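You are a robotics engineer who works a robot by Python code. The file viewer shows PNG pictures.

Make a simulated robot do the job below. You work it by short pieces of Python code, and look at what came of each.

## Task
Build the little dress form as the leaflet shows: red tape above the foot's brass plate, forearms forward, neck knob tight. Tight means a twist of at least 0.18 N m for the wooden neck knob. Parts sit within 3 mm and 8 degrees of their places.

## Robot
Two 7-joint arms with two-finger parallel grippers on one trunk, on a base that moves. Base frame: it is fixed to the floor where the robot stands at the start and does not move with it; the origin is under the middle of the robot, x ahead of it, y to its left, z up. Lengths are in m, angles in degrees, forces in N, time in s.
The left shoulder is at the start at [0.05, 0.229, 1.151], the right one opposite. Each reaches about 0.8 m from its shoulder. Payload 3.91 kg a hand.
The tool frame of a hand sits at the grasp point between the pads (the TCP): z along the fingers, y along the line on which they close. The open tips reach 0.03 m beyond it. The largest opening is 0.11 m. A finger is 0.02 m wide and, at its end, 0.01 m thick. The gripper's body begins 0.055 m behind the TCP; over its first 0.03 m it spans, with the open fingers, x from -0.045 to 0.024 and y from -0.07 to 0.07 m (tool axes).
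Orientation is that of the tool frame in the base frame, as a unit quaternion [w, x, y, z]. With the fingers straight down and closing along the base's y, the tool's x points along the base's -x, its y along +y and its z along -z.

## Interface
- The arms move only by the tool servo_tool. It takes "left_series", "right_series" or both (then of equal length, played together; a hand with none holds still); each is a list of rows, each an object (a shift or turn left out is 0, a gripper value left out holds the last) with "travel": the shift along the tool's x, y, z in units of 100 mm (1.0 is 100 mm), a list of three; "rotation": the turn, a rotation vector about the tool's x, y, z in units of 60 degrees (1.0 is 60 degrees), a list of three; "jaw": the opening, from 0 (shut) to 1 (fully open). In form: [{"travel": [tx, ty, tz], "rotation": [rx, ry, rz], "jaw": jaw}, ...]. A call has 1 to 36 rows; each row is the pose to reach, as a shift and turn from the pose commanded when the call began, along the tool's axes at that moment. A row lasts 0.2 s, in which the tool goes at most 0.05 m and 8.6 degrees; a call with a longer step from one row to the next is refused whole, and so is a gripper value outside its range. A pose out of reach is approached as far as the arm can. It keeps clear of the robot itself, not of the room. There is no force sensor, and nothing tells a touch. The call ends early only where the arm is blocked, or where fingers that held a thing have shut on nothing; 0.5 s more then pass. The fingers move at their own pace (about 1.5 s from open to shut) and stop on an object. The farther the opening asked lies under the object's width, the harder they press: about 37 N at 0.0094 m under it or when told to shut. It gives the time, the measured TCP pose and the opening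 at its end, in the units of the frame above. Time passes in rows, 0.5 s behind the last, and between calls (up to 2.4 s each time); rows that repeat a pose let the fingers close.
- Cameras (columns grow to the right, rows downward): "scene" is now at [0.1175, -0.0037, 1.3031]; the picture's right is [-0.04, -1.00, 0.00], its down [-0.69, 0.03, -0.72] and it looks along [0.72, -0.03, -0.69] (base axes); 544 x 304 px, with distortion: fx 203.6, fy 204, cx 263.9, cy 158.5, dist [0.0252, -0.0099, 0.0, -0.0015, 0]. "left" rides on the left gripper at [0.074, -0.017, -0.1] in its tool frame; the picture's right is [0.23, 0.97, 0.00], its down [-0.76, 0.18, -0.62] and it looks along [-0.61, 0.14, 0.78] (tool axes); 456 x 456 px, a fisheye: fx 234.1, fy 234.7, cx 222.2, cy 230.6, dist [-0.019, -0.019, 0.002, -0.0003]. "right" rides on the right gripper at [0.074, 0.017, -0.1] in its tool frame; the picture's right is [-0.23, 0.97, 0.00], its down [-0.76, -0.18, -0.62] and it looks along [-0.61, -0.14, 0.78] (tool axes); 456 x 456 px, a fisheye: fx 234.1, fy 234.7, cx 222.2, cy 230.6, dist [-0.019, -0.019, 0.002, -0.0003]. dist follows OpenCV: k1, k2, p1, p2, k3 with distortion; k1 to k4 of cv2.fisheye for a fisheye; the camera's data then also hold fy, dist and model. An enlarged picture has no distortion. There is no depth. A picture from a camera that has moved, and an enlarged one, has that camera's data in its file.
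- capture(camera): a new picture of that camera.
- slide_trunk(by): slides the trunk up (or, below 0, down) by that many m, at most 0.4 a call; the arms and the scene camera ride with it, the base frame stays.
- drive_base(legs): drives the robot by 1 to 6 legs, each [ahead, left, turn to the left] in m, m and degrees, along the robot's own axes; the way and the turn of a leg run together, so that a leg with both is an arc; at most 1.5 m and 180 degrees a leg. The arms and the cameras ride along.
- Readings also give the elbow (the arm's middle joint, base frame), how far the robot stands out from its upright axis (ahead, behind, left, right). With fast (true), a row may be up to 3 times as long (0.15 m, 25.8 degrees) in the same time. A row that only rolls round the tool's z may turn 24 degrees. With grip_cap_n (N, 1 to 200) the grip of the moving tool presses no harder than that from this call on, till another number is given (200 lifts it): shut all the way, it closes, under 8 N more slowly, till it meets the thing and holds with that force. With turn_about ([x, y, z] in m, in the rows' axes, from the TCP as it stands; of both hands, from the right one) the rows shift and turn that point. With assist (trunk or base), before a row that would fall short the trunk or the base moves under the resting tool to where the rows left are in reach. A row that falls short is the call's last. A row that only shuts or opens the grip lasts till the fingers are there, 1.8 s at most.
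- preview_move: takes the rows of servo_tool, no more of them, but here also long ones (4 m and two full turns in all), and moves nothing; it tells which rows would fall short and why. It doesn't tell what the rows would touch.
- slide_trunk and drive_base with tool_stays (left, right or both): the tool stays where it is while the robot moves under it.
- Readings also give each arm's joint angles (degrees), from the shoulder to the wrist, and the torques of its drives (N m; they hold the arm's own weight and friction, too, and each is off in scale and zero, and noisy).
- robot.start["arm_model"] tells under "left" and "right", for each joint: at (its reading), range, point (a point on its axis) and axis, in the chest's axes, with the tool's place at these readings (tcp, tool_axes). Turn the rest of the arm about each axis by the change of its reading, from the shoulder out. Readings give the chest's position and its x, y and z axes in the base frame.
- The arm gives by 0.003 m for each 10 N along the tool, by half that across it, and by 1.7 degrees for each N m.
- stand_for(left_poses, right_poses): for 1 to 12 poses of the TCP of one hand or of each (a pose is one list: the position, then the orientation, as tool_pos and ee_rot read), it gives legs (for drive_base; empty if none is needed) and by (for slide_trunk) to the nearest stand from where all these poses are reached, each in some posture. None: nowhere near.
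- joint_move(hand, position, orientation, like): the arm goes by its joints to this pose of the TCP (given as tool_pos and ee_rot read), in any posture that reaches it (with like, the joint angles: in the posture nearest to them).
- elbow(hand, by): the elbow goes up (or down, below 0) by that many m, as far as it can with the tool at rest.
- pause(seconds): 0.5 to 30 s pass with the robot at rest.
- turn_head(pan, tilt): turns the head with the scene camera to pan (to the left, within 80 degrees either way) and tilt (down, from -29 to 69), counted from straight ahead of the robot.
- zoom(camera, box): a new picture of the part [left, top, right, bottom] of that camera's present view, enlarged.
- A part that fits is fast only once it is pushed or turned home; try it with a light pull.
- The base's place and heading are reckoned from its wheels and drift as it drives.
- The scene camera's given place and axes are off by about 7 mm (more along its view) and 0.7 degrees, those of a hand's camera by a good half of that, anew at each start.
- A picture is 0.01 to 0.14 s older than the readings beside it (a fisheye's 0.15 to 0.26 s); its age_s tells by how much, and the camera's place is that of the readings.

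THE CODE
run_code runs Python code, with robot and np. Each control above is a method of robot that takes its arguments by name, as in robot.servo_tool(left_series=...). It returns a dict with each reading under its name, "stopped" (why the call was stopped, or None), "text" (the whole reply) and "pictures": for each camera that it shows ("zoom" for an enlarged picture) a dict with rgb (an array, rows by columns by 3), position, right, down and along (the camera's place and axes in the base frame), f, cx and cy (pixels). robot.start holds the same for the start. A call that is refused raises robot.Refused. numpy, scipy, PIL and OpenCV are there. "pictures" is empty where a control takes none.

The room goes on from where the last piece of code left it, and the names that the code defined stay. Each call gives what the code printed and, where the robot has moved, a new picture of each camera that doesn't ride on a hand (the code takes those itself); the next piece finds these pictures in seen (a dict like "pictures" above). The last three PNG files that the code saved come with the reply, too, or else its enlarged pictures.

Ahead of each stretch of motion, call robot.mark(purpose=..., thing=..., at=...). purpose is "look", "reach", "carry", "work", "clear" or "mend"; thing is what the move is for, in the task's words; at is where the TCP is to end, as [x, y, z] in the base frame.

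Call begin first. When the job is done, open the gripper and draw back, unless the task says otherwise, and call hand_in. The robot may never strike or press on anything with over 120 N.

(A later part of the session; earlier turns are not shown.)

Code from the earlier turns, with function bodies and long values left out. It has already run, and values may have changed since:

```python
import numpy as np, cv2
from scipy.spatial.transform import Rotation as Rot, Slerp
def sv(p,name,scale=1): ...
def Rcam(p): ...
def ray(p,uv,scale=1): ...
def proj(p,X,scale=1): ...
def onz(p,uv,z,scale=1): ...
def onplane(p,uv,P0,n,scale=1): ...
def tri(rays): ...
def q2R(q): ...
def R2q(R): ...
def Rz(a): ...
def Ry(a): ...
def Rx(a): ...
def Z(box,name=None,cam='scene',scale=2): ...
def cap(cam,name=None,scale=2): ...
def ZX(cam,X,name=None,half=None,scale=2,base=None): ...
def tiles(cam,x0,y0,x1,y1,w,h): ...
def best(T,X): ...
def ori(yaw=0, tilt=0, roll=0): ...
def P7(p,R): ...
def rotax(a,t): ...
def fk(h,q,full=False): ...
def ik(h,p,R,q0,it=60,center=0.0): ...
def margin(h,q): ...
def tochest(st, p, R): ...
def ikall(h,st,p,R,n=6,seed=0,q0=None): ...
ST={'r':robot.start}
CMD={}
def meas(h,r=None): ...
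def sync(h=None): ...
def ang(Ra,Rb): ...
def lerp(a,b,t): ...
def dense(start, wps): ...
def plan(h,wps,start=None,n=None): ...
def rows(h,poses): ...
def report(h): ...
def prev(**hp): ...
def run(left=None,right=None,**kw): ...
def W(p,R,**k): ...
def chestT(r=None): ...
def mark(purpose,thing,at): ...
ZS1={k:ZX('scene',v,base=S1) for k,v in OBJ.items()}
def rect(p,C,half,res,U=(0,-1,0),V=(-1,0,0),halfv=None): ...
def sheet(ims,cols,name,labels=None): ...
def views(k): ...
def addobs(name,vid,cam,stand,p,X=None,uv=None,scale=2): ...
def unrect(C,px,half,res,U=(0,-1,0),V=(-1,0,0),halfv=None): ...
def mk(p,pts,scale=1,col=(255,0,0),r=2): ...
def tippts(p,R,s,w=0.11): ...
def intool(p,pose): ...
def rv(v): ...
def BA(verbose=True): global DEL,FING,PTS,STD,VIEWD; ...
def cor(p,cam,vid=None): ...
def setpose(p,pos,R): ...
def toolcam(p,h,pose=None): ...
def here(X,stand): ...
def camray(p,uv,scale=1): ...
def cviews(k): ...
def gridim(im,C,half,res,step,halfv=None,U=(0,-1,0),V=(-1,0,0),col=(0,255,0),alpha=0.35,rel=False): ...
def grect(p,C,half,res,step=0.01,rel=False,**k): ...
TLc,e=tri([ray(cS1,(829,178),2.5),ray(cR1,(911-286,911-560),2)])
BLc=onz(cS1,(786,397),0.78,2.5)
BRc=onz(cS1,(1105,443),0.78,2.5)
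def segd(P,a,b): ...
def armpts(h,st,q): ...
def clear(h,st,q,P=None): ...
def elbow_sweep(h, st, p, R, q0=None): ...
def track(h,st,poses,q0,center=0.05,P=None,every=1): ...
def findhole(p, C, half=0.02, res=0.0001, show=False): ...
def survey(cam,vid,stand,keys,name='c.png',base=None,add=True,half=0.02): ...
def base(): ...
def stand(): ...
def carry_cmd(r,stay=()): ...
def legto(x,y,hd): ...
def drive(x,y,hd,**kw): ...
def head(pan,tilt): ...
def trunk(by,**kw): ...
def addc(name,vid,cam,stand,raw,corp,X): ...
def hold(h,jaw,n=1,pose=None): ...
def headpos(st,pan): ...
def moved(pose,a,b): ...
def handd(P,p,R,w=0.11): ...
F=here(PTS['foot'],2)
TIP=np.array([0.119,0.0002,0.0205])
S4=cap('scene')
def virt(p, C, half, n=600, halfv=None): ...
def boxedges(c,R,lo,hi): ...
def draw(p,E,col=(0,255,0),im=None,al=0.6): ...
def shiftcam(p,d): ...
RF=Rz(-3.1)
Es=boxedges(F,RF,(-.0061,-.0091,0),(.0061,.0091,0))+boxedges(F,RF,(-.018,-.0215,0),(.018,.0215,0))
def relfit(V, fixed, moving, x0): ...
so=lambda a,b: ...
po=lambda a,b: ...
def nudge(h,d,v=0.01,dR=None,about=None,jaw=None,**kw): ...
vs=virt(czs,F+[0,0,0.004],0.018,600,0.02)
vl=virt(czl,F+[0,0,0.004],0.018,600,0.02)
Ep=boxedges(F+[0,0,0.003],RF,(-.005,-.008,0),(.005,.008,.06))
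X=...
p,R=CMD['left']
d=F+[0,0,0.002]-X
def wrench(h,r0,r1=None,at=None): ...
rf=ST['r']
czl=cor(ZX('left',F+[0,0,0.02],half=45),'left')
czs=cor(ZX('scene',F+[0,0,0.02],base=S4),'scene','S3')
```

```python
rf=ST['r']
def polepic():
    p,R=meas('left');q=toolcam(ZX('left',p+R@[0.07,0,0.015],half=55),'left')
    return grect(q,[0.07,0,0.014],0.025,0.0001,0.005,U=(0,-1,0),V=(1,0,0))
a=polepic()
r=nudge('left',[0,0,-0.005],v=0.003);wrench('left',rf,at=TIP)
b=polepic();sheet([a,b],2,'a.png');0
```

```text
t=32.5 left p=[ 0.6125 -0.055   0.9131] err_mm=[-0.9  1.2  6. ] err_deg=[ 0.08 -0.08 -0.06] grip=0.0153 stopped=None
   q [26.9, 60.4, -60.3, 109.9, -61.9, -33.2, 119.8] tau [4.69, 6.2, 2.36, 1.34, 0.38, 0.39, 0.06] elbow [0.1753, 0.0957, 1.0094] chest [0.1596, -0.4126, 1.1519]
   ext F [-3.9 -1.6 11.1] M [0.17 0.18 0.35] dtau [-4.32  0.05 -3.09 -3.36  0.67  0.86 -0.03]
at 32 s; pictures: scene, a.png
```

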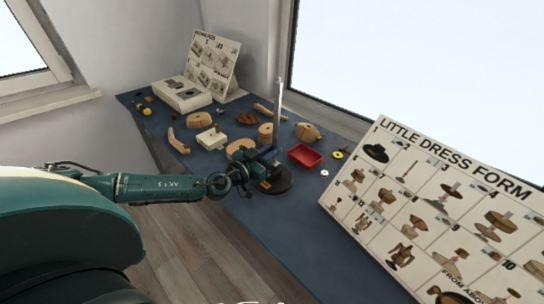

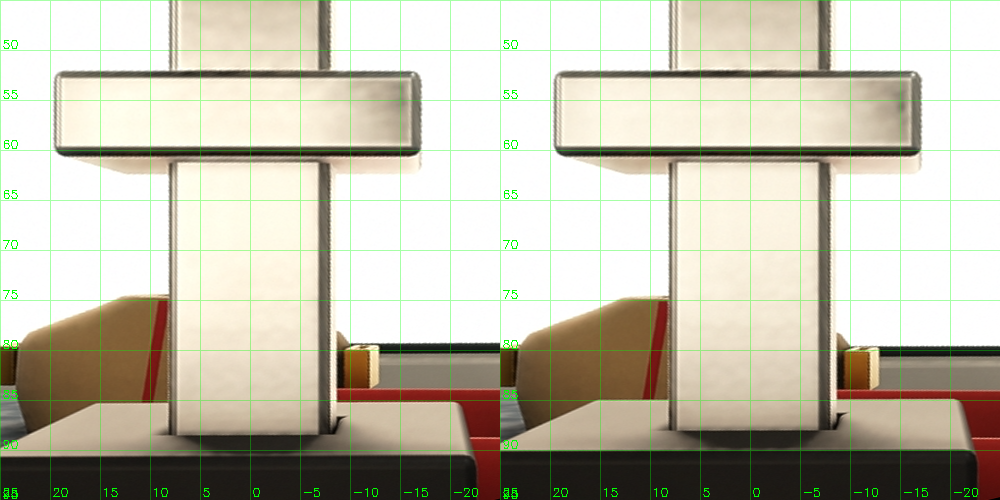

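```python
r=nudge('left',[0,0,-0.006],v=0.003);wrench('left',rf,at=TIP)
c=polepic();sheet([b,c],2,'a.png');0
```

```text
t=33.4 left p=[ 0.613  -0.0553  0.9127] err_mm=[-0.4  0.9 11.6] err_deg=[ 0.22 -0.98  0.1 ] grip=0.0154 stopped=None
   q [26.3, 59.8, -59.9, 109.1, -64.2, -33.5, 121.3] tau [-0.16, 5.91, -1.9, -1.38, 1.33, 1.39, 0.04] elbow [0.1766, 0.0938, 1.002] chest [0.1612, -0.4139, 1.1525]
   ext F [-5.  -1.3 21.7] M [0.12 0.32 0.21] dtau [-9.17 -0.24 -7.35 -6.08  1.62  1.86 -0.05]
at 33 s; pictures: scene, a.png
```

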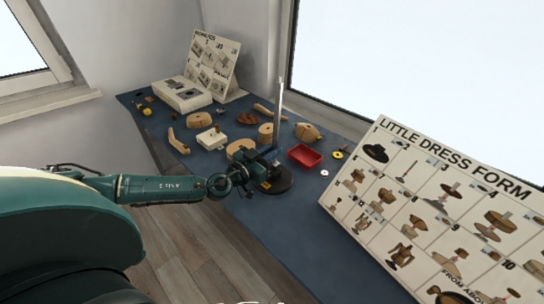

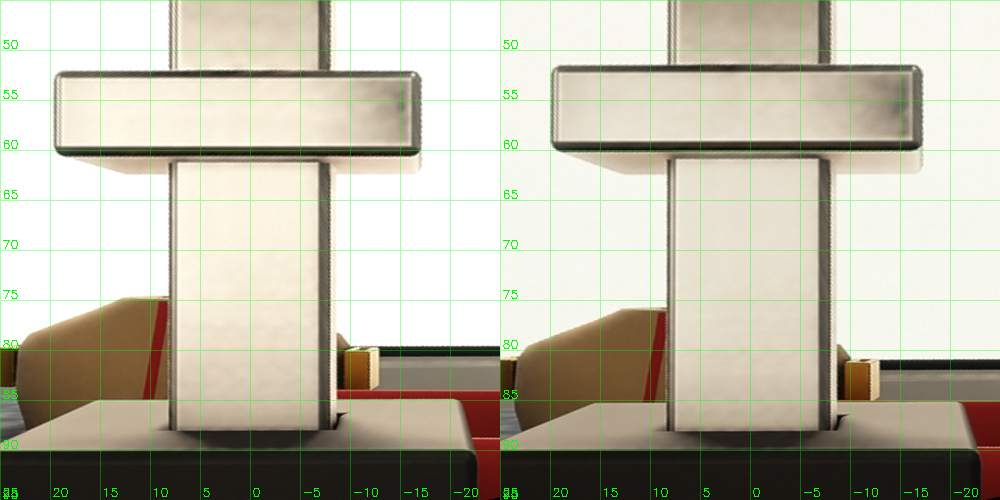

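```python
def leaf(cam,stand,u,v,half,res,vid=None,zh=None,halfv=None):
    bl,br,tl=[here(x,stand) for x in (BLc,BRc,TLc)];U=(br-bl)/np.linalg.norm(br-bl);V=-(tl-bl);V-=U*(V@U);V/=np.linalg.norm(V)
    C=tl+U*u+V*v;q=cor(ZX(cam,C,half=zh),cam,vid);return rect(q,C,half,res,U=U,V=V,halfv=halfv)
sv(leaf('scene',2,0.205,0.09,0.03,0.00006,'S3',zh=55),'a.png')
```

```text
at 33 s; pictures: a.png
```

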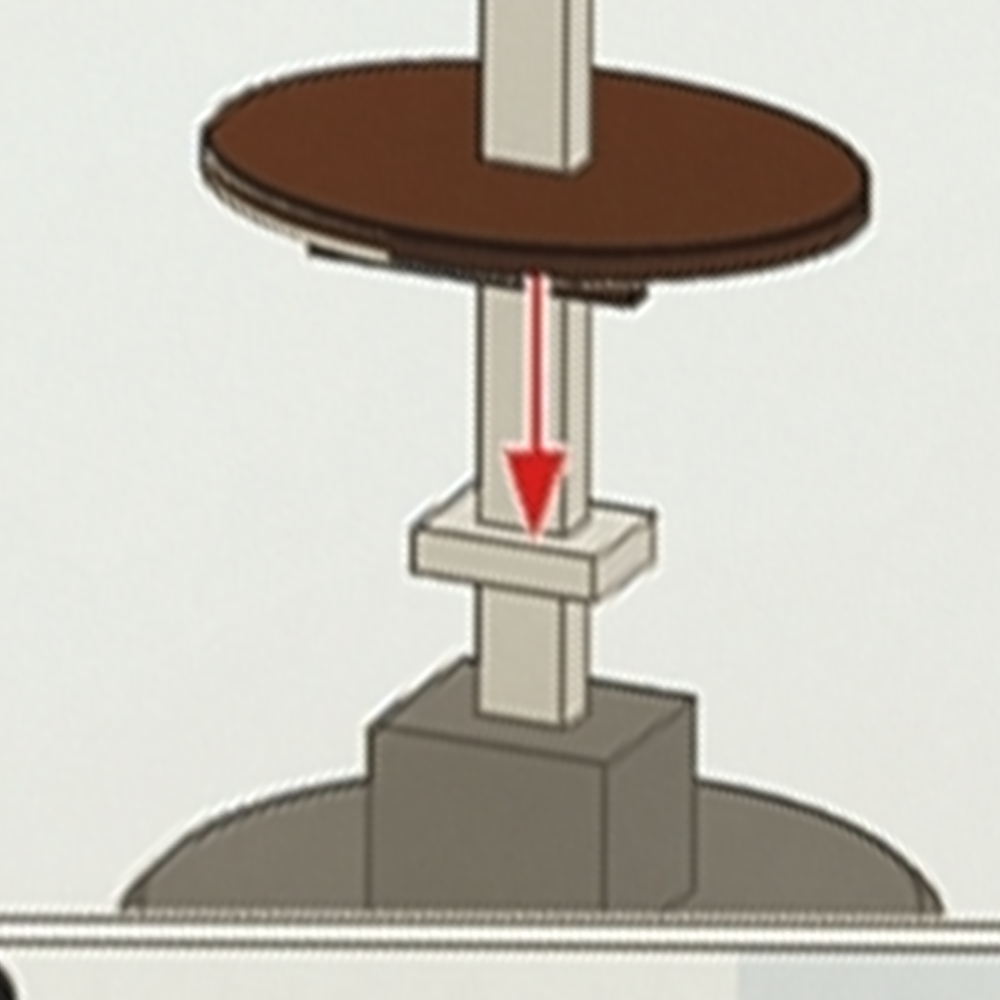

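```python
mark('work','pole',CMD['left'][0]+[0,0,0.014])
r=nudge('left',[0,0,0.014],v=0.005);wrench('left',rf,at=TIP)
d=polepic();sheet([b,d],2,'a.png');0
```

```text
t=34.6 left p=[ 0.6146 -0.0572  0.9134] err_mm=[ 1.2 -1.  -1.7] err_deg=[ 0.32 -0.09 -0.14] grip=0.0153 stopped=None
   q [26.7, 60.2, -59.9, 110.0, -61.5, -33.2, 118.9] tau [11.27, 7.41, 6.35, 5.94, -0.45, -0.61, 0.15] elbow [0.1725, 0.0956, 1.0051] chest [0.1611, -0.4118, 1.1517]
   ext F [ 3.8 -1.  -5.9] M [ 0.15 -0.32  0.25] dtau [ 2.26  1.26  0.9   1.24 -0.16 -0.14  0.06]
at 35 s; pictures: scene, a.png
```

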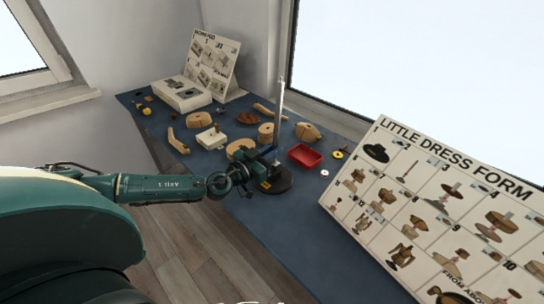

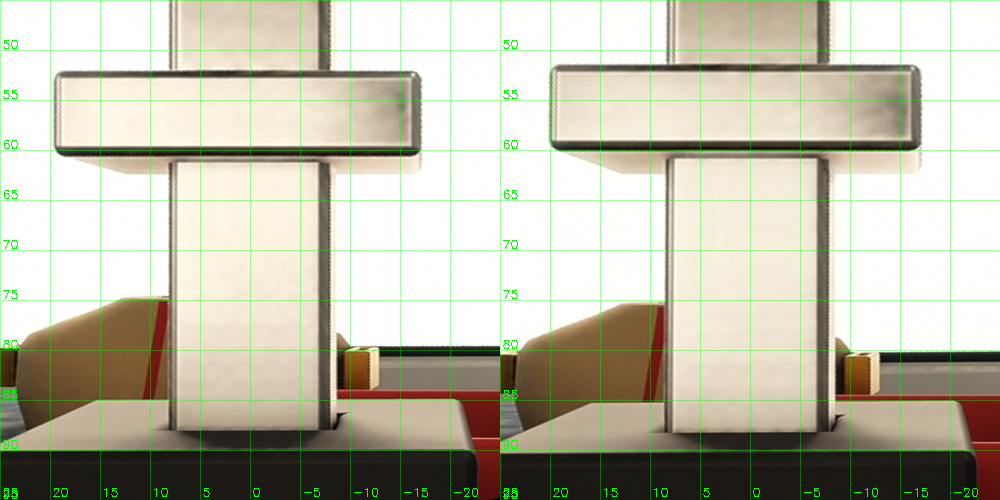

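```python
YAW=dict(plate=9.7,B=82.4,A=71.8,waist=97.2,sh=-10.2,washer=-54.7,neck=24.7,chest=12.9,foot=-2.65)
ims=[]
for k in ('plate','B','A','waist'):
    Rk=Rz(YAW[k]);ims.append(grect(cor(ZS1[k],'scene','S'),PTS[k],0.07,0.00025,0.01,rel=True,halfv=0.06,U=Rk@[0,-1,0],V=Rk@[-1,0,0]))
sheet(ims,2,'a.png',['plate','B','A','waist'])
sv(leaf('scene',2,0.285,0.09,0.035,0.00007,'S3',zh=55),'b.png')
```

```text
at 35 s; pictures: a.png, b.png
```

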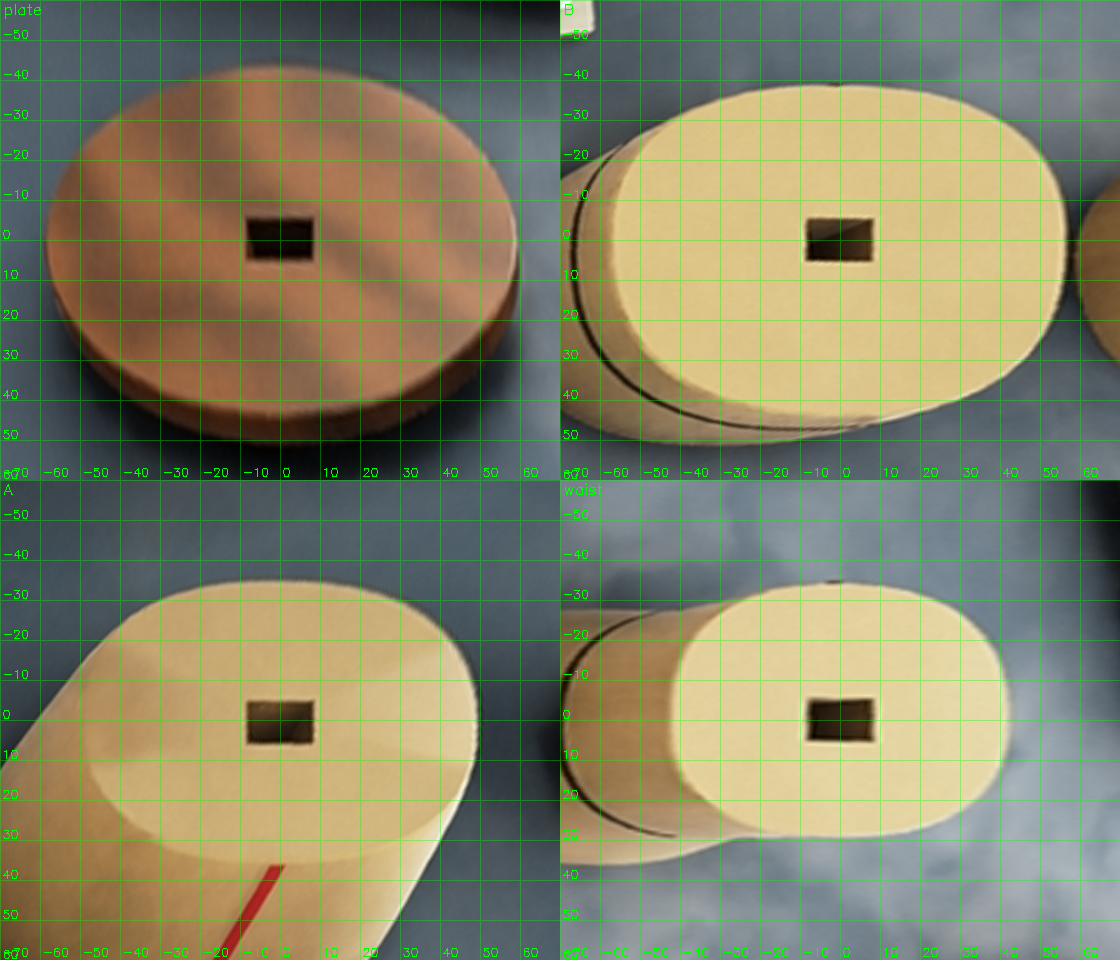

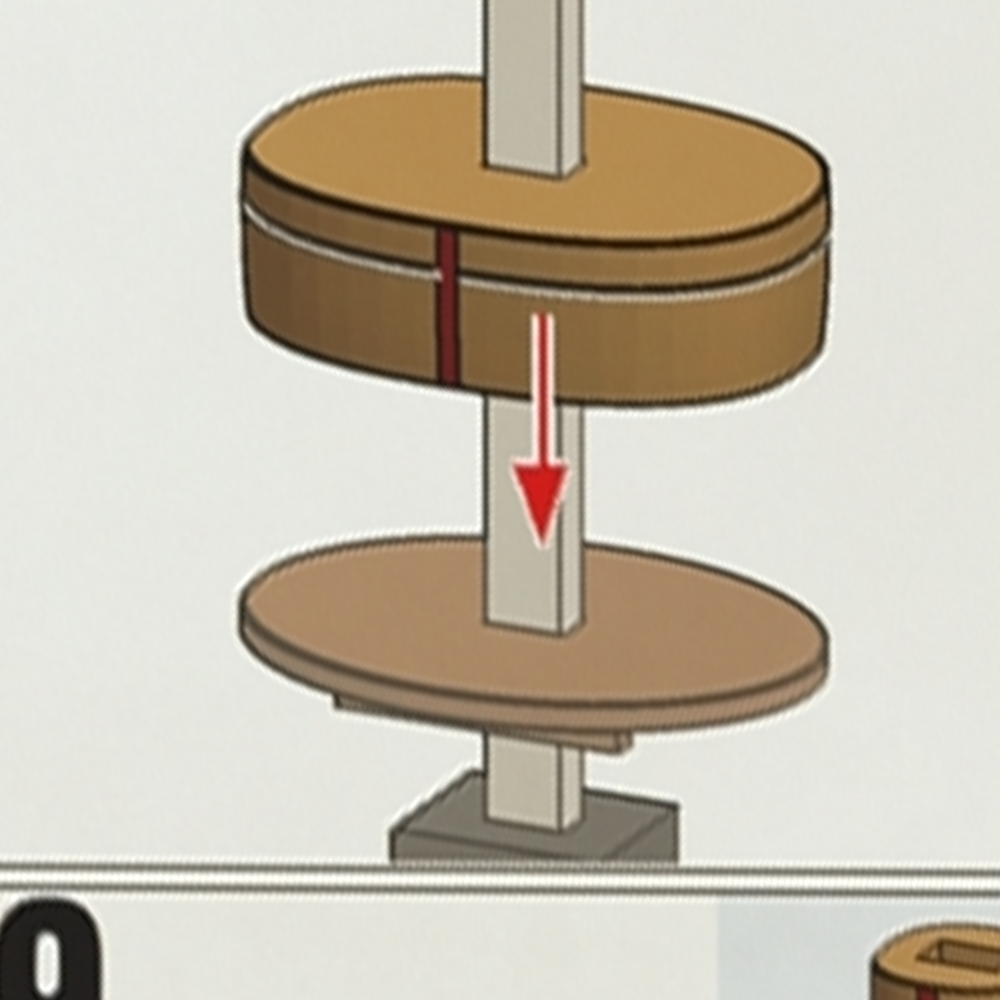

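```python
st3=(0.255,0.0,-22,1.152)
POLE=np.linspace(PTS['foot'],PTS['foot']+[0,0,0.30],31)
def gpose(k,yaw,tilt,dz,f=0.0125,X=None):
    X=PTS[k] if X is None else X
    return X+[0,0,dz]-Rz(yaw)@[f,0,0],ori(yaw,tilt)
q0=[60,70,-70,75,95,-70,-60]
for nm,g in dict(plate=gpose('plate',-80.3,38,0.019),B=gpose('B',172.4,35,0.005),A=gpose('A',-18.2,35,0.005),waist=gpose('waist',187.2,33,0.0),sh=gpose('sh',-100,25,-0.01),
    top=gpose('foot',-92.6,38,0.35),bottom=gpose('foot',-92.6,38,0.06),washer=gpose('washer',-54,20,0.022),knob=(np.array([0.585,0.525,0.82]),ori(0,0)),knobtop=(np.array([0.623,-0.048,1.165]),ori(-60,0))).items():
    for m,q,el in ikall('left',st3,*g,n=1,q0=q0[:6]+[-150 if nm in('B','waist') else -30]): print(nm,round(m),q,el,min(clear('left',st3,q,POLE).values()))
pre=gpose('plate',-80.3,38,0.15);w=moved(pre,st3,stand());print(w[0])
p,R=CMD['left']
ps=[(p-[0,0,0.002],R,0.03)]*2+plan('left',[W(p+[-0.07,0.005,0.02],R,jaw=0.06),W(*w,jaw=0.11)],start=(p-[0,0,0.002],R))
qs=track('left',stand(),ps,ST['r']['left_joint angles'],every=2,center=0.02)
pv=prev(left=ps)
```

```text
plate 46 [  5.  74. -22.  77. 118. -60. -83.] [0.52 0.46 1.06] 0.279
B 24 [  64.   58.  -89.  100.  102.  -91. -125.] [0.63 0.37 1.07] 0.144
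A 27 [  9. 116. -89. 117.  96.  25.  -2.] [0.48 0.47 1.27] 0.279
waist 17 [  69.   45.  -86.   62.  105.  -98. -136.] [0.67 0.3  1.07] 0.244
sh 41 [ 62.  32. -61.  46.  88. -74. -73.] [0.67 0.24 1.03] 0.217
top 19 [ 98.  55. -61. 125. 112. -78.   6.] [0.65 0.35 1.19] 0.105
bottom 13 [ 46.  59. -68. 131.  66. -53.  -4.] [0.61 0.38 1.04] 0.029
washer 39 [ 65.  16. -73.  56.  63. -64.   6.] [0.67 0.15 1.03] 0.1
knob 28 [ 42. 119. -99. 103. 109. -36.  -6.] [0.41 0.49 1.25] 0.279
knobtop 18 [124.  32. -91. 107. 123. -97.  39.] [0.65 0.25 1.31] 0.095
[0.4444 0.1535 0.9414]
0 [ 0.6134 -0.0562  0.9131] [ 27.  60. -59. 109. -61. -32. 119.] err 0.0 0.0 el [0.17 0.09 1.  ] clr 0.192
2 [ 0.5979 -0.0551  0.9179] [ 24.  62. -58. 112. -61. -34. 119.] err 0.0 0.0 el [0.16 0.1  1.01] clr 0.204
4 [ 0.537  -0.0326  0.9348] [ 18.  78. -56. 122. -65. -32. 128.] err 0.0 0.0 el [0.11 0.12 1.08] clr 0.278
6 [0.5125 0.0126 0.937 ] [ 19.  92. -54. 120. -89. -16. 159.] err 0.0 0.0 el [0.09 0.13 1.15] clr 0.342
8 [0.4908 0.0576 0.9384] [-64. 145. -15. 114. -65. -69. 170.] err 83.2 9.3 el [0.33 0.05 1.24] clr 0.32
10 [0.469  0.1026 0.9398] [-41. 145. -34. 116. -84. -53. 170.] err 27.6 16.9 el [0.28 0.04 1.33] clr 0.416
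12 [0.449  0.1441 0.9411] [-40. 145. -39. 112. -94. -48. 170.] err 37.5 23.1 el [0.27 0.04 1.33] clr 0.453
13 [0.4444 0.1535 0.9414] [-40. 145. -40. 110. -96. -48. 170.] err 39.7 24.4 el [0.27 0.05 1.33] clr 0.462
{'left': 14} every row is in reach
at 35 s; pictures: scene
```

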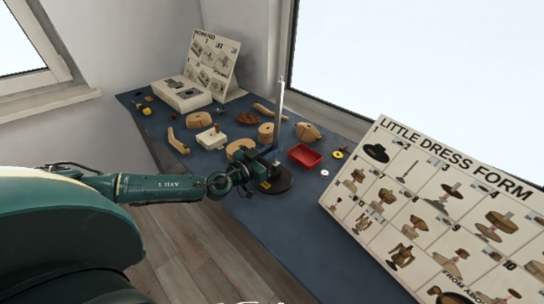

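```python
ps=[(p-[0,0,0.002],R,0.03)]*2+plan('left',[W(p+[-0.06,0.004,0.025],ori(-3,80),jaw=0.06),W([0.50,0.03,0.945],ori(-3,45),jaw=0.11),W(*w,jaw=0.11)],start=(p-[0,0,0.002],R))
qs=track('left',stand(),ps,ST['r']['left_joint angles'],every=2,center=0.005)
pv=prev(left=ps)
```

```text
0 [ 0.6134 -0.0562  0.9131] [ 27.  60. -60. 109. -61. -33. 119.] err 0.0 0.0 el [0.17 0.09 1.  ] clr 0.192
2 [ 0.5983 -0.0552  0.9198] [ 27.  63. -60. 114. -55. -33. 115.] err 0.0 0.0 el [0.16 0.1  1.02] clr 0.208
4 [ 0.5482 -0.0386  0.9392] [ 32.  79. -64. 127. -27. -32.  99.] err 0.0 0.0 el [0.13 0.12 1.09] clr 0.277
6 [ 0.5231 -0.0056  0.9429] [ 43.  88. -67. 129.  14. -27.  69.] err 0.0 0.0 el [0.1  0.13 1.13] clr 0.319
8 [0.4978 0.0374 0.9443] [ 47.  94. -65. 124.  66. -29.  21.] err 0.0 0.0 el [0.08 0.12 1.16] clr 0.364
10 [0.4759 0.0835 0.9434] [ 47.  97. -63. 112. 109. -35. -32.] err 0.0 0.0 el [0.07 0.12 1.17] clr 0.415
12 [0.4566 0.1265 0.9422] [ 50.  95. -64.  98. 127. -51. -63.] err 0.0 0.0 el [0.08 0.12 1.16] clr 0.462
14 [0.4444 0.1535 0.9414] [ 51.  92. -63.  88. 129. -64. -75.] err 0.0 0.0 el [0.09 0.13 1.15] clr 0.49
{'left': 15} every row is in reach
at 35 s; pictures: scene
```

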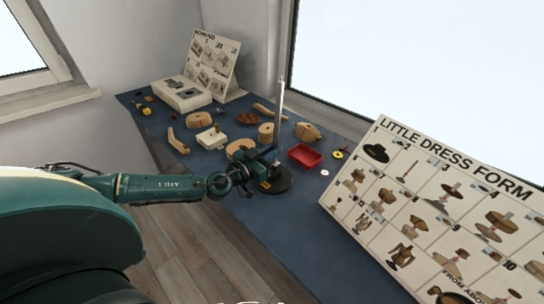

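```python
mark('clear','pole',w[0])
r=run(left=ps)
S5=cap('scene');poleS=[ZX('scene',F+[0,0,h],base=S5) for h in (0.02,0.16,0.29)]
o=survey('scene','S5',2,['B','waist','sh','plate'],base=S5)
if not r['stopped'] and r['left_elbow'][2]>1.0:
    mark('reach','dark oval plate',pre[0])
    x,y,_=here([st3[0],st3[1],0],2)
    r=drive(x-0.004,y,st3[2]-0.4)
    head(22,44)
    S6=cap('scene','a.png',2.5);L6=cap('left');sv(L6['rgb'][::-1,::-1],'b.png',2)
    STD[3]=STD[2]
    o=survey('scene','S6',3,['B','waist','sh','plate','washer'],base=S6,half=0.03)
    o=survey('left','L6',3,['B','waist','sh','plate'],base=L6,half=0.03)
    BA(1)
```

```text
t=38.1 left p=[0.4444 0.1541 0.9411] err_mm=[-0.   0.6 -0.3] err_deg=[ 0.02 -0.21  0.07] grip=0.1095 stopped=None
   q [46.2, 92.9, -59.4, 88.2, 130.4, -62.8, -76.2] tau [5.94, 10.24, 5.66, 0.51, 0.72, 0.32, 0.13] elbow [0.0908, 0.1258, 1.1567] chest [0.1609, -0.412, 1.1519]
B [0.6468 0.1227 0.8125] d [-0.3  0.1  0. ] yaw 81.9 [16.6 10.5] 0.06 True
waist [0.7934 0.1129 0.826 ] d [-0.1 -0.   0. ] yaw -83.2 [16.5 10.5] 0.08 True
sh [ 0.9211 -0.0034  0.8256] d [-0.1 -0.   0. ] yaw -10.8 [16.5 10.5] 0.08 True
plate [0.8294 0.2683 0.7917] d [ 0.  -0.1  0. ] yaw 8.9 [16.7 10.9] 0.19 True
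leg [0.07004050175180951, 0.420678145757887, -36.3] -> [  0.2647  -0.0002 -22.6   ] None
t=42.5 left p=[0.8265 0.2876 0.9403] err_mm=[ 0.1  2.1 -0.8] err_deg=[ 0.08 -0.16  0.33] grip=0.1095 stopped=None
   q [46.3, 92.9, -59.4, 88.2, 130.2, -62.8, -75.9] tau [6.47, 10.28, 5.79, 0.34, 0.69, 0.29, 0.1] elbow [0.523, 0.4762, 1.158] chest [0.2619, -0.0003, 1.1514]
t=42.5 right p=[ 0.5327 -0.5705  1.2613] err_mm=[-3.3 -1.   1.7] err_deg=[ 0.2  -0.06 -0.11] grip=0.1101 stopped=None
   q [117.5, 66.8, -73.1, 88.0, -91.4, 104.7, -158.9] tau [10.67, -5.75, 2.45, -1.02, -0.26, -0.72, 0.07] elbow [0.2262, -0.5297, 1.2194] chest [0.2619, -0.0003, 1.1514]
head [22.0, 44.0]
B [0.6463 0.1283 0.8125] d [-0.9  5.7  0. ] yaw 81.8 [16.7 10.7] 0.05 True
waist [0.7929 0.1191 0.826 ] d [-0.7  6.2  0. ] yaw -83.9 [16.6 10.7] 0.06 True
sh [0.9212 0.0033 0.8256] d [-0.1  6.6  0. ] yaw -10.8 [16.7 10.6] 0.07 True
plate [0.8283 0.2751 0.7917] d [-1.   6.6  0. ] yaw 9.1 [16.8 10.9] 0.1 True
washer [ 0.8874 -0.1585  0.7871] d [0.6 6.4 0. ] yaw -55.0 [16.5 10.5] 0.07 True
B [0.6456 0.1219 0.8125] d [-1.5 -0.7  0. ] yaw 81.8 [16.1 10.9] 0.28 False
waist [0.7942 0.1119 0.826 ] d [ 0.7 -1.   0. ] yaw -83.3 [16.7 11.1] 0.16 True
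sh [ 0.9253 -0.0077  0.8256] d [ 4.1 -4.4  0. ] yaw -10.2 [17.1 11. ] 0.09 True
plate [0.8294 0.271  0.7917] d [0.  2.6 0. ] yaw 9.3 [17.2 11.1] 0.04 True
scene [ 0.  -2.8 -0.3] [-0.88  0.21 -0.6 ] +- [1.3 1.2 1.2] [0.12 0.11 0.09]
left [-0.8  2.8  2.1] [-0.06  0.38  0.2 ] +- [0.4 0.6 0.9] [0.15 0.14 0.11]
right [ 4.1 -4.1 -4.6] [ 0.26 -0.02  0.18] +- [0.5 0.6 0.8] [0.16 0.15 0.11]
finger [-0.2131  0.8206 -0.0487] cost 25.21642363417279 max fing 1.2 {0: array([-0.,  0.,  0.]), 1: array([0.26, 1.09, 0.41]), 2: array([ 4.92, -8.14, -0.43]), 3: array([ 5.09, -3.18, -0.18])}
big []
at 44 s; pictures: scene, a.png, b.png, c.png
```

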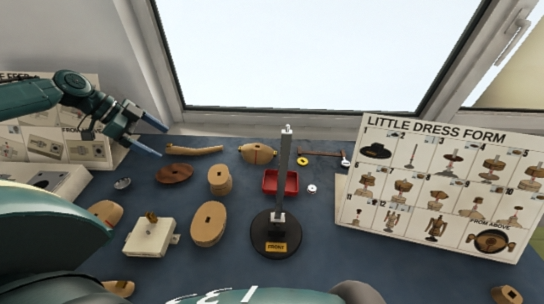

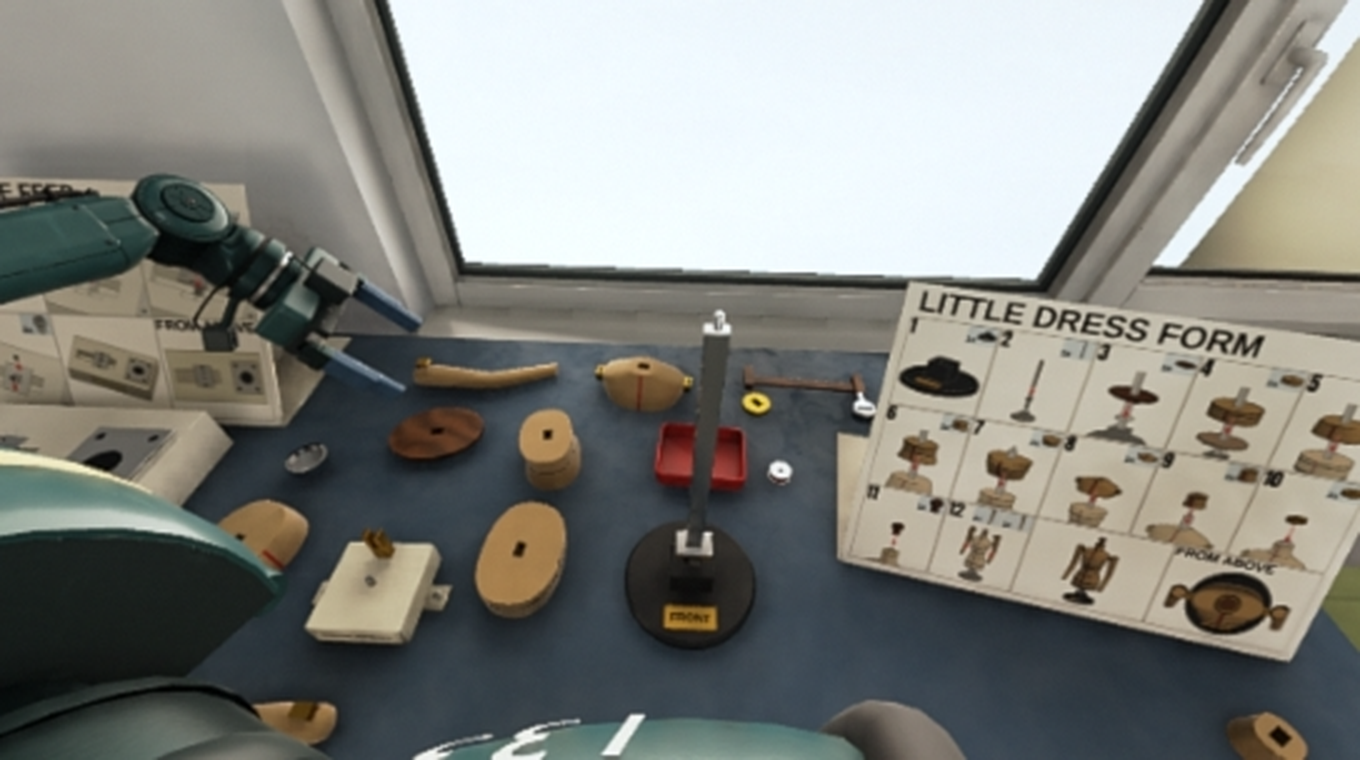

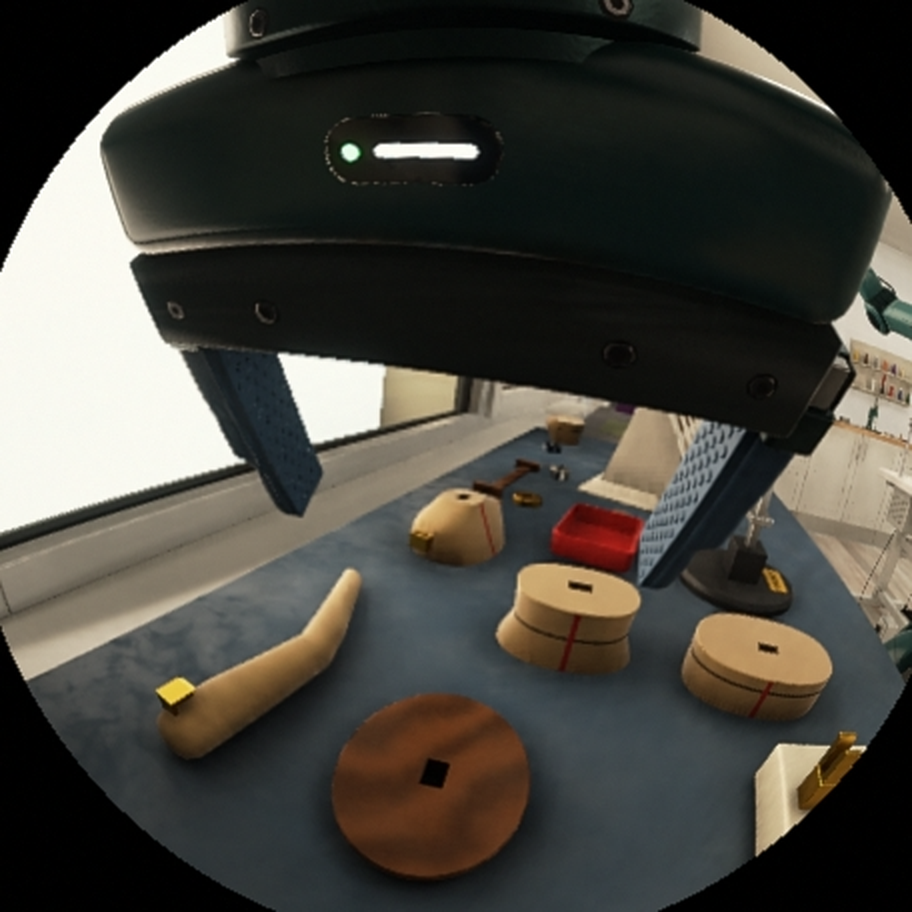

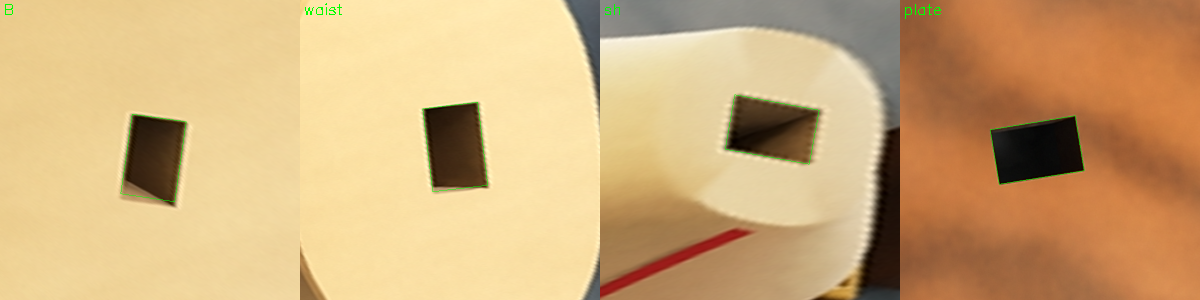

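```python
def truepose(h,pic,vid):
    c=cor(pic,h,vid);t=toolcam(pic,h);R=Rcam(c)@Rcam(t).T;return c['position']-R@t['position'],R
def showtrue(h,T):
    print('true-cmd mm',((T[0]-CMD[h][0])*1e3).round(1),'deg',np.degrees(Rot.from_matrix(T[1]@CMD[h][1].T).as_rotvec()).round(2))
T=truepose('left',L6,'L6');showtrue('left',T);print({k:(v*([1e3]*3+[57.3]*3)).round(2) for k,v in VIEWD.items() if k in('L6','S6','L4','S5')})
F3=here(PTS['foot'],3);RF3=Rz(-2.65+np.degrees(STD[3][2]));F2=here(PTS['foot'],2)
poleS6=[cor(ZX('scene',F3+[0,0,h],base=S6),'scene','S6') for h in (0.02,0.16,0.29)]
def poleE(F,RF): return boxedges(F,RF,(-.005,-.008,0),(.005,.008,.2885))+boxedges(F,RF,(-.018,-.0215,0),(.018,.0215,0))
sheet([draw(virt(q,F3+[0,0,h],0.03,400),poleE(F3,RF3)) for q,h in zip(poleS6,(0.01,0.16,0.285))]+[draw(virt(cor(q,'scene','S5'),F2+[0,0,h],0.03,400),poleE(F2,RF)) for q,h in zip(poleS,(0.01,0.16,0.285))],3,'a.png')
Xp=here(PTS['plate'],3);q=cor(ZX('left',Xp,base=L6,half=62),'left','L6');Rk=Rz(9.3)
sv(grect(q,Xp,0.07,0.0002,0.01,rel=True,halfv=0.06,U=Rk@[0,-1,0],V=Rk@[-1,0,0]),'b.png')
```

```text
true-cmd mm [0.9 3.4 0.2] deg [ 0.07 -0.02  0.33]
{'L4': array([-0.18, -0.21, -0.34, -0.04,  0.03,  0.  ]), 'L6': array([-0.56,  0.6 , -1.09,  0.17,  0.04, -0.09]), 'S5': array([ 0.06, -0.02, -0.01, -0.  , -0.  ,  0.01]), 'S6': array([ 0.12, -0.13, -0.09, -0.02,  0.  , -0.01])}
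at 44 s; pictures: a.png, b.png
```

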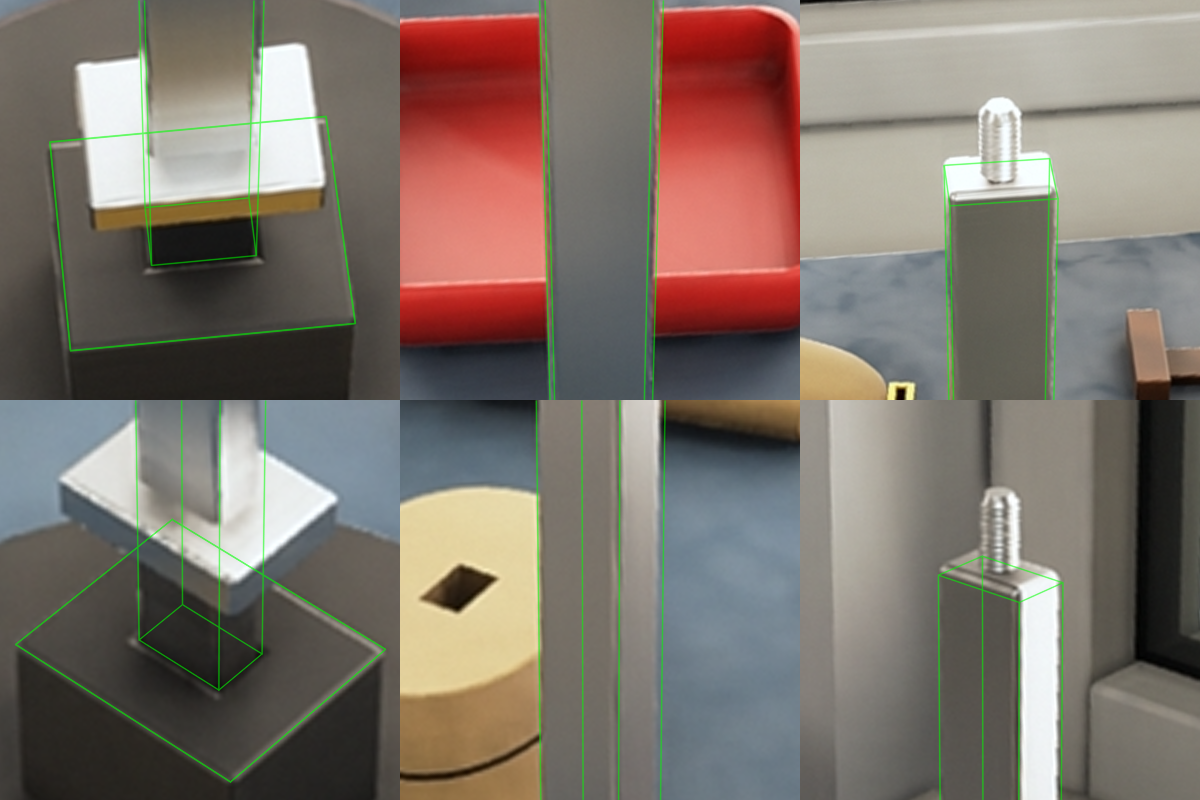

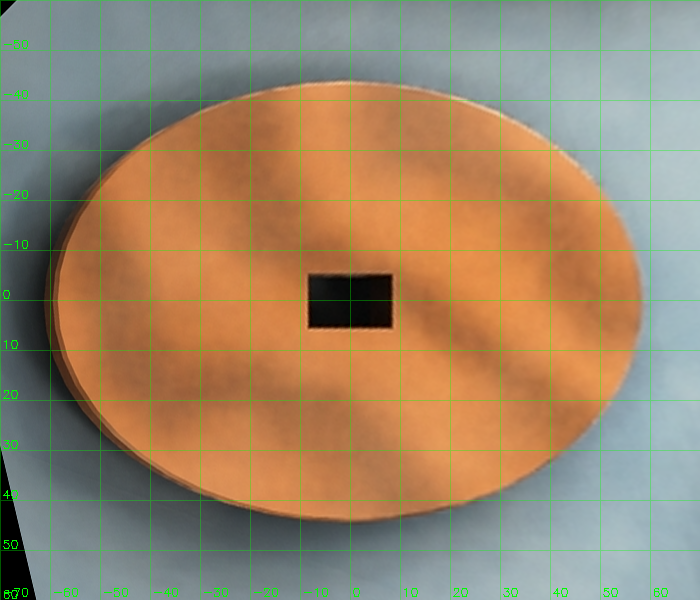

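```python
CMD['left']=T
g=gpose('plate',-80.6,38,0.0198,f=0.012,X=Xp)
mark('reach','dark oval plate',g[0])
r=run(left=plan('left',[W(g[0]+[0,0,0.04],g[1]),W(*g,v=0.02)]))
L7=cap('left');sv(L7['rgb'][::-1,::-1],'a.png',2)
o=survey('left','L7',3,['plate'],base=L7)
pz0=ZX('left',Xp,base=L7,half=95)
q=toolcam(pz0,'left',CMD['left'])
qs_=cor(ZX('scene',Xp,base=S6),'scene','S6')
sheet([grect(q,Xp,0.07,0.00025,0.01,rel=True,halfv=0.06,U=Rk@[0,-1,0],V=Rk@[-1,0,0]),mk(qs_,np.r_[tippts(*CMD['left'],-1),tippts(*CMD['left'],1)],2)],1,'b.png');0
```

```text
t=45.1 left p=[0.825  0.2846 0.8103] err_mm=[-1.  -1.3 -2.1] err_deg=[ 0.09 -0.18  0.02] grip=0.1095 stopped=None
   q [36.4, 82.6, -65.8, 78.5, 134.9, -50.8, -90.1] tau [7.27, 11.41, 5.18, 0.51, 0.6, 0.16, 0.12] elbow [0.5494, 0.4605, 1.1122] chest [0.2623, -0.0, 1.1514]
plate [0.8161 0.2725 0.7926] d [-11.9  -1.6   0. ] yaw 0.0 [36.7 16. ] 1.38 False
at 45 s; pictures: scene, a.png, c.png, b.png
```

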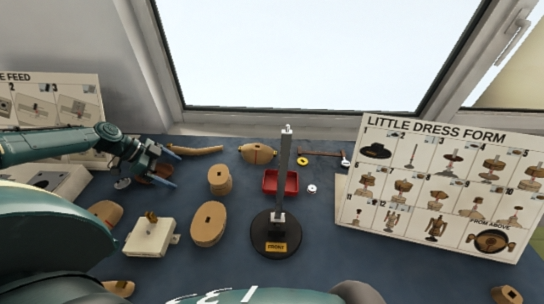

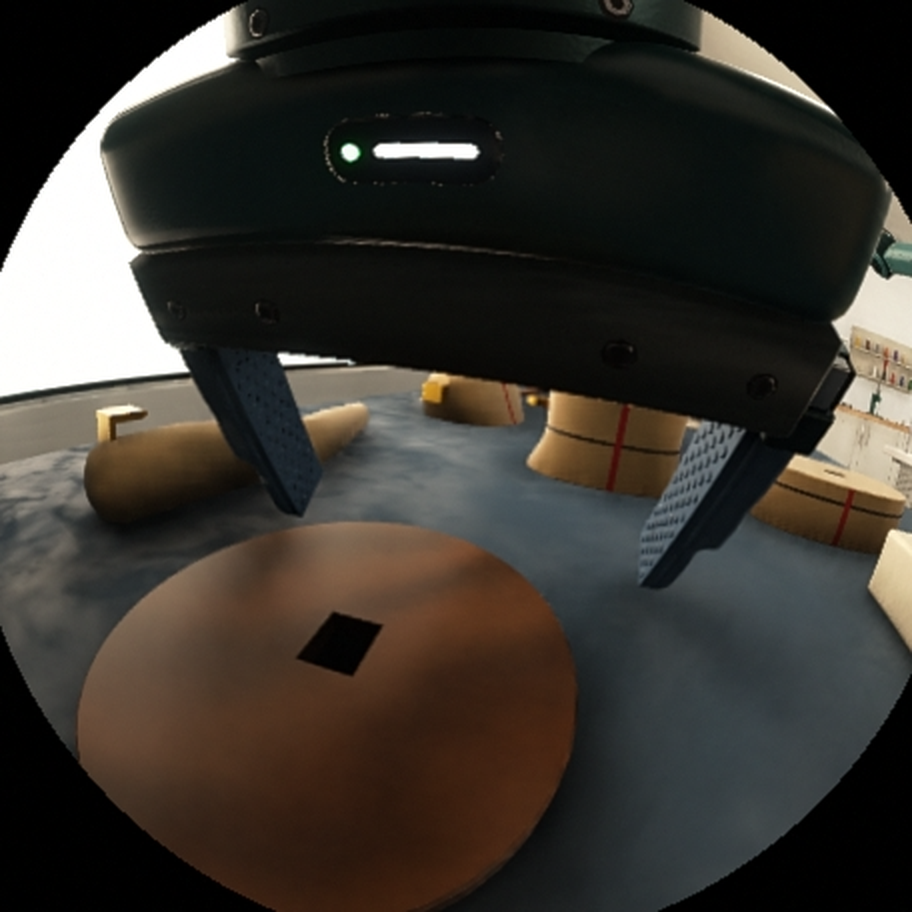

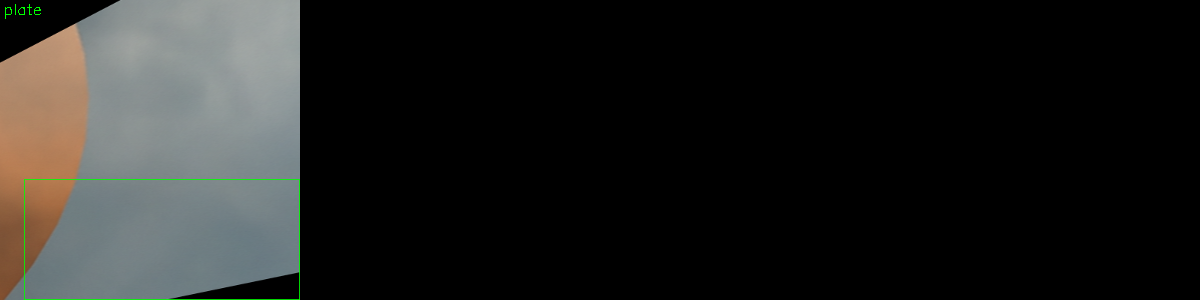

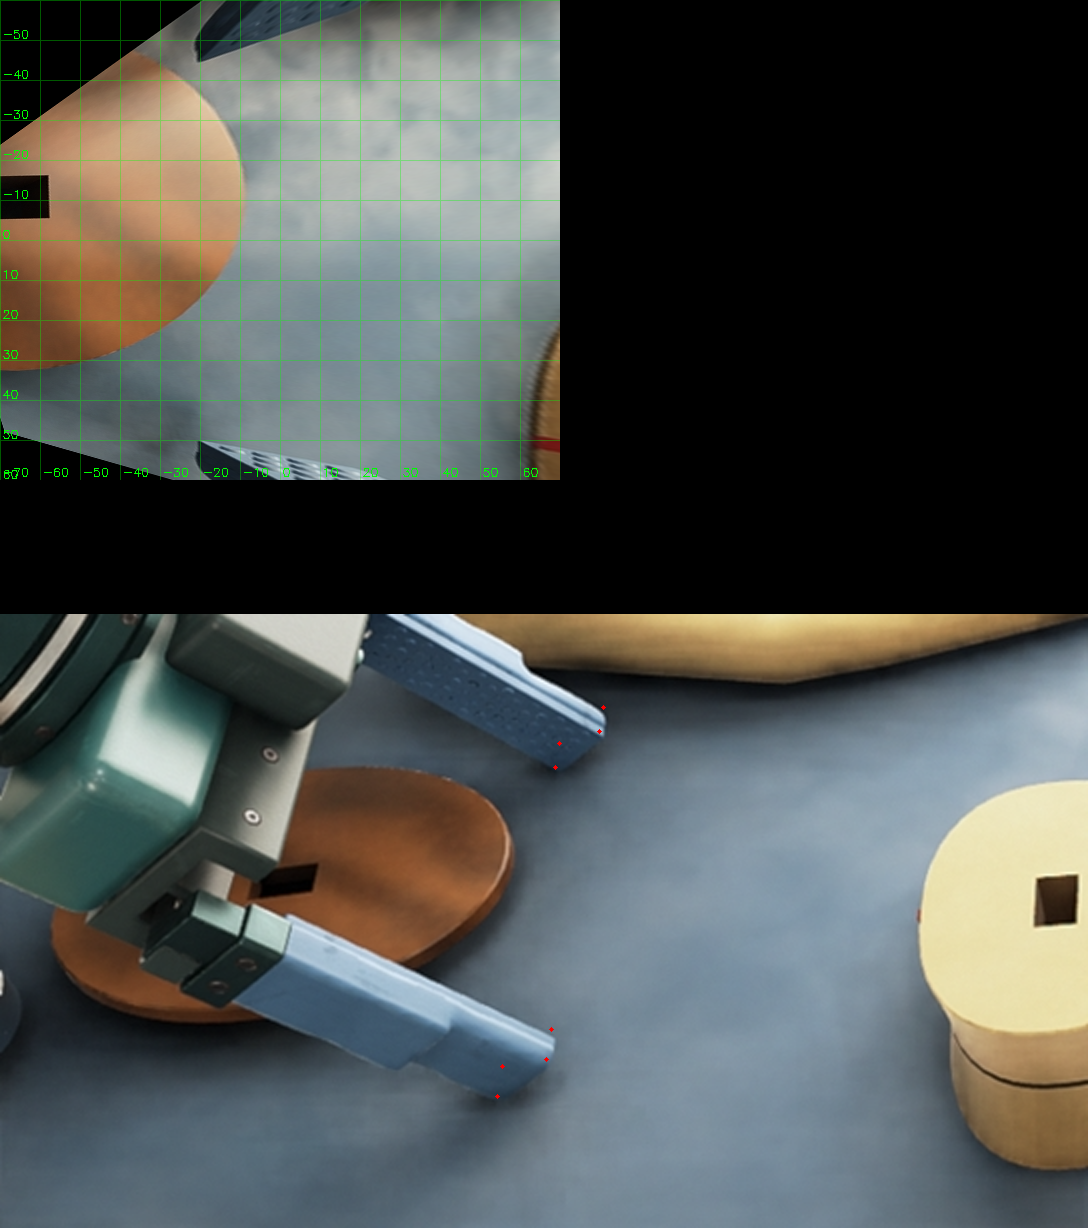

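```python
Xn=Xp+Rk@[0.011,0.0663,0]
q=toolcam(ZX('left',Xn,base=L7,half=50),'left',CMD['left']);f1=findhole(q,Xn);print(f1['c'],f1['yaw'],f1['size'],f1['rms'])
f2=findhole(qs_,Xn);print(f2['c'],f2['yaw'],f2['size'],f2['rms'])
o=survey('scene','S7',3,['B','waist','sh','washer'],base=S6,add=False)
sheet([f1['im'],f2['im']],2,'b.png');cap('scene','a.png',2.5)
print([p[0] for p in plan('left',[W(g[0]+[0,0,0.04],g[1]),W(*g,v=0.02)],start=T)])
```

```text
[0.8279 0.3411 0.7926] 10.502188343956504 [16.555  10.6399] 0.03595623493812267
[0.8325 0.3469 0.7926] -24.07532047207704 [32.3012  8.7526] 1.7075925836854333
B [0.6462 0.1278 0.8133] d [-0.2  0.3  0. ] yaw 81.9 [16.7 10.7] 0.05 True
waist [0.7927 0.1188 0.8269] d [-0.1  0.3  0. ] yaw -83.4 [16.6 10.6] 0.07 True
sh [0.9207 0.0031 0.8267] d [0.  0.3 0. ] yaw -10.7 [16.7 10.6] 0.07 True
washer [ 0.887  -0.1584  0.7882] d [-0.1  0.4  0. ] yaw -55.1 [16.5 10.4] 0.06 True
[array([0.8271, 0.2883, 0.9246]), array([0.8266, 0.2872, 0.8912]), array([0.8261, 0.2862, 0.8553]), array([0.826 , 0.2859, 0.8363]), array([0.826 , 0.2859, 0.8204]), array([0.826 , 0.2859, 0.8124])]
at 45 s; pictures: c.png, b.png, a.png
```

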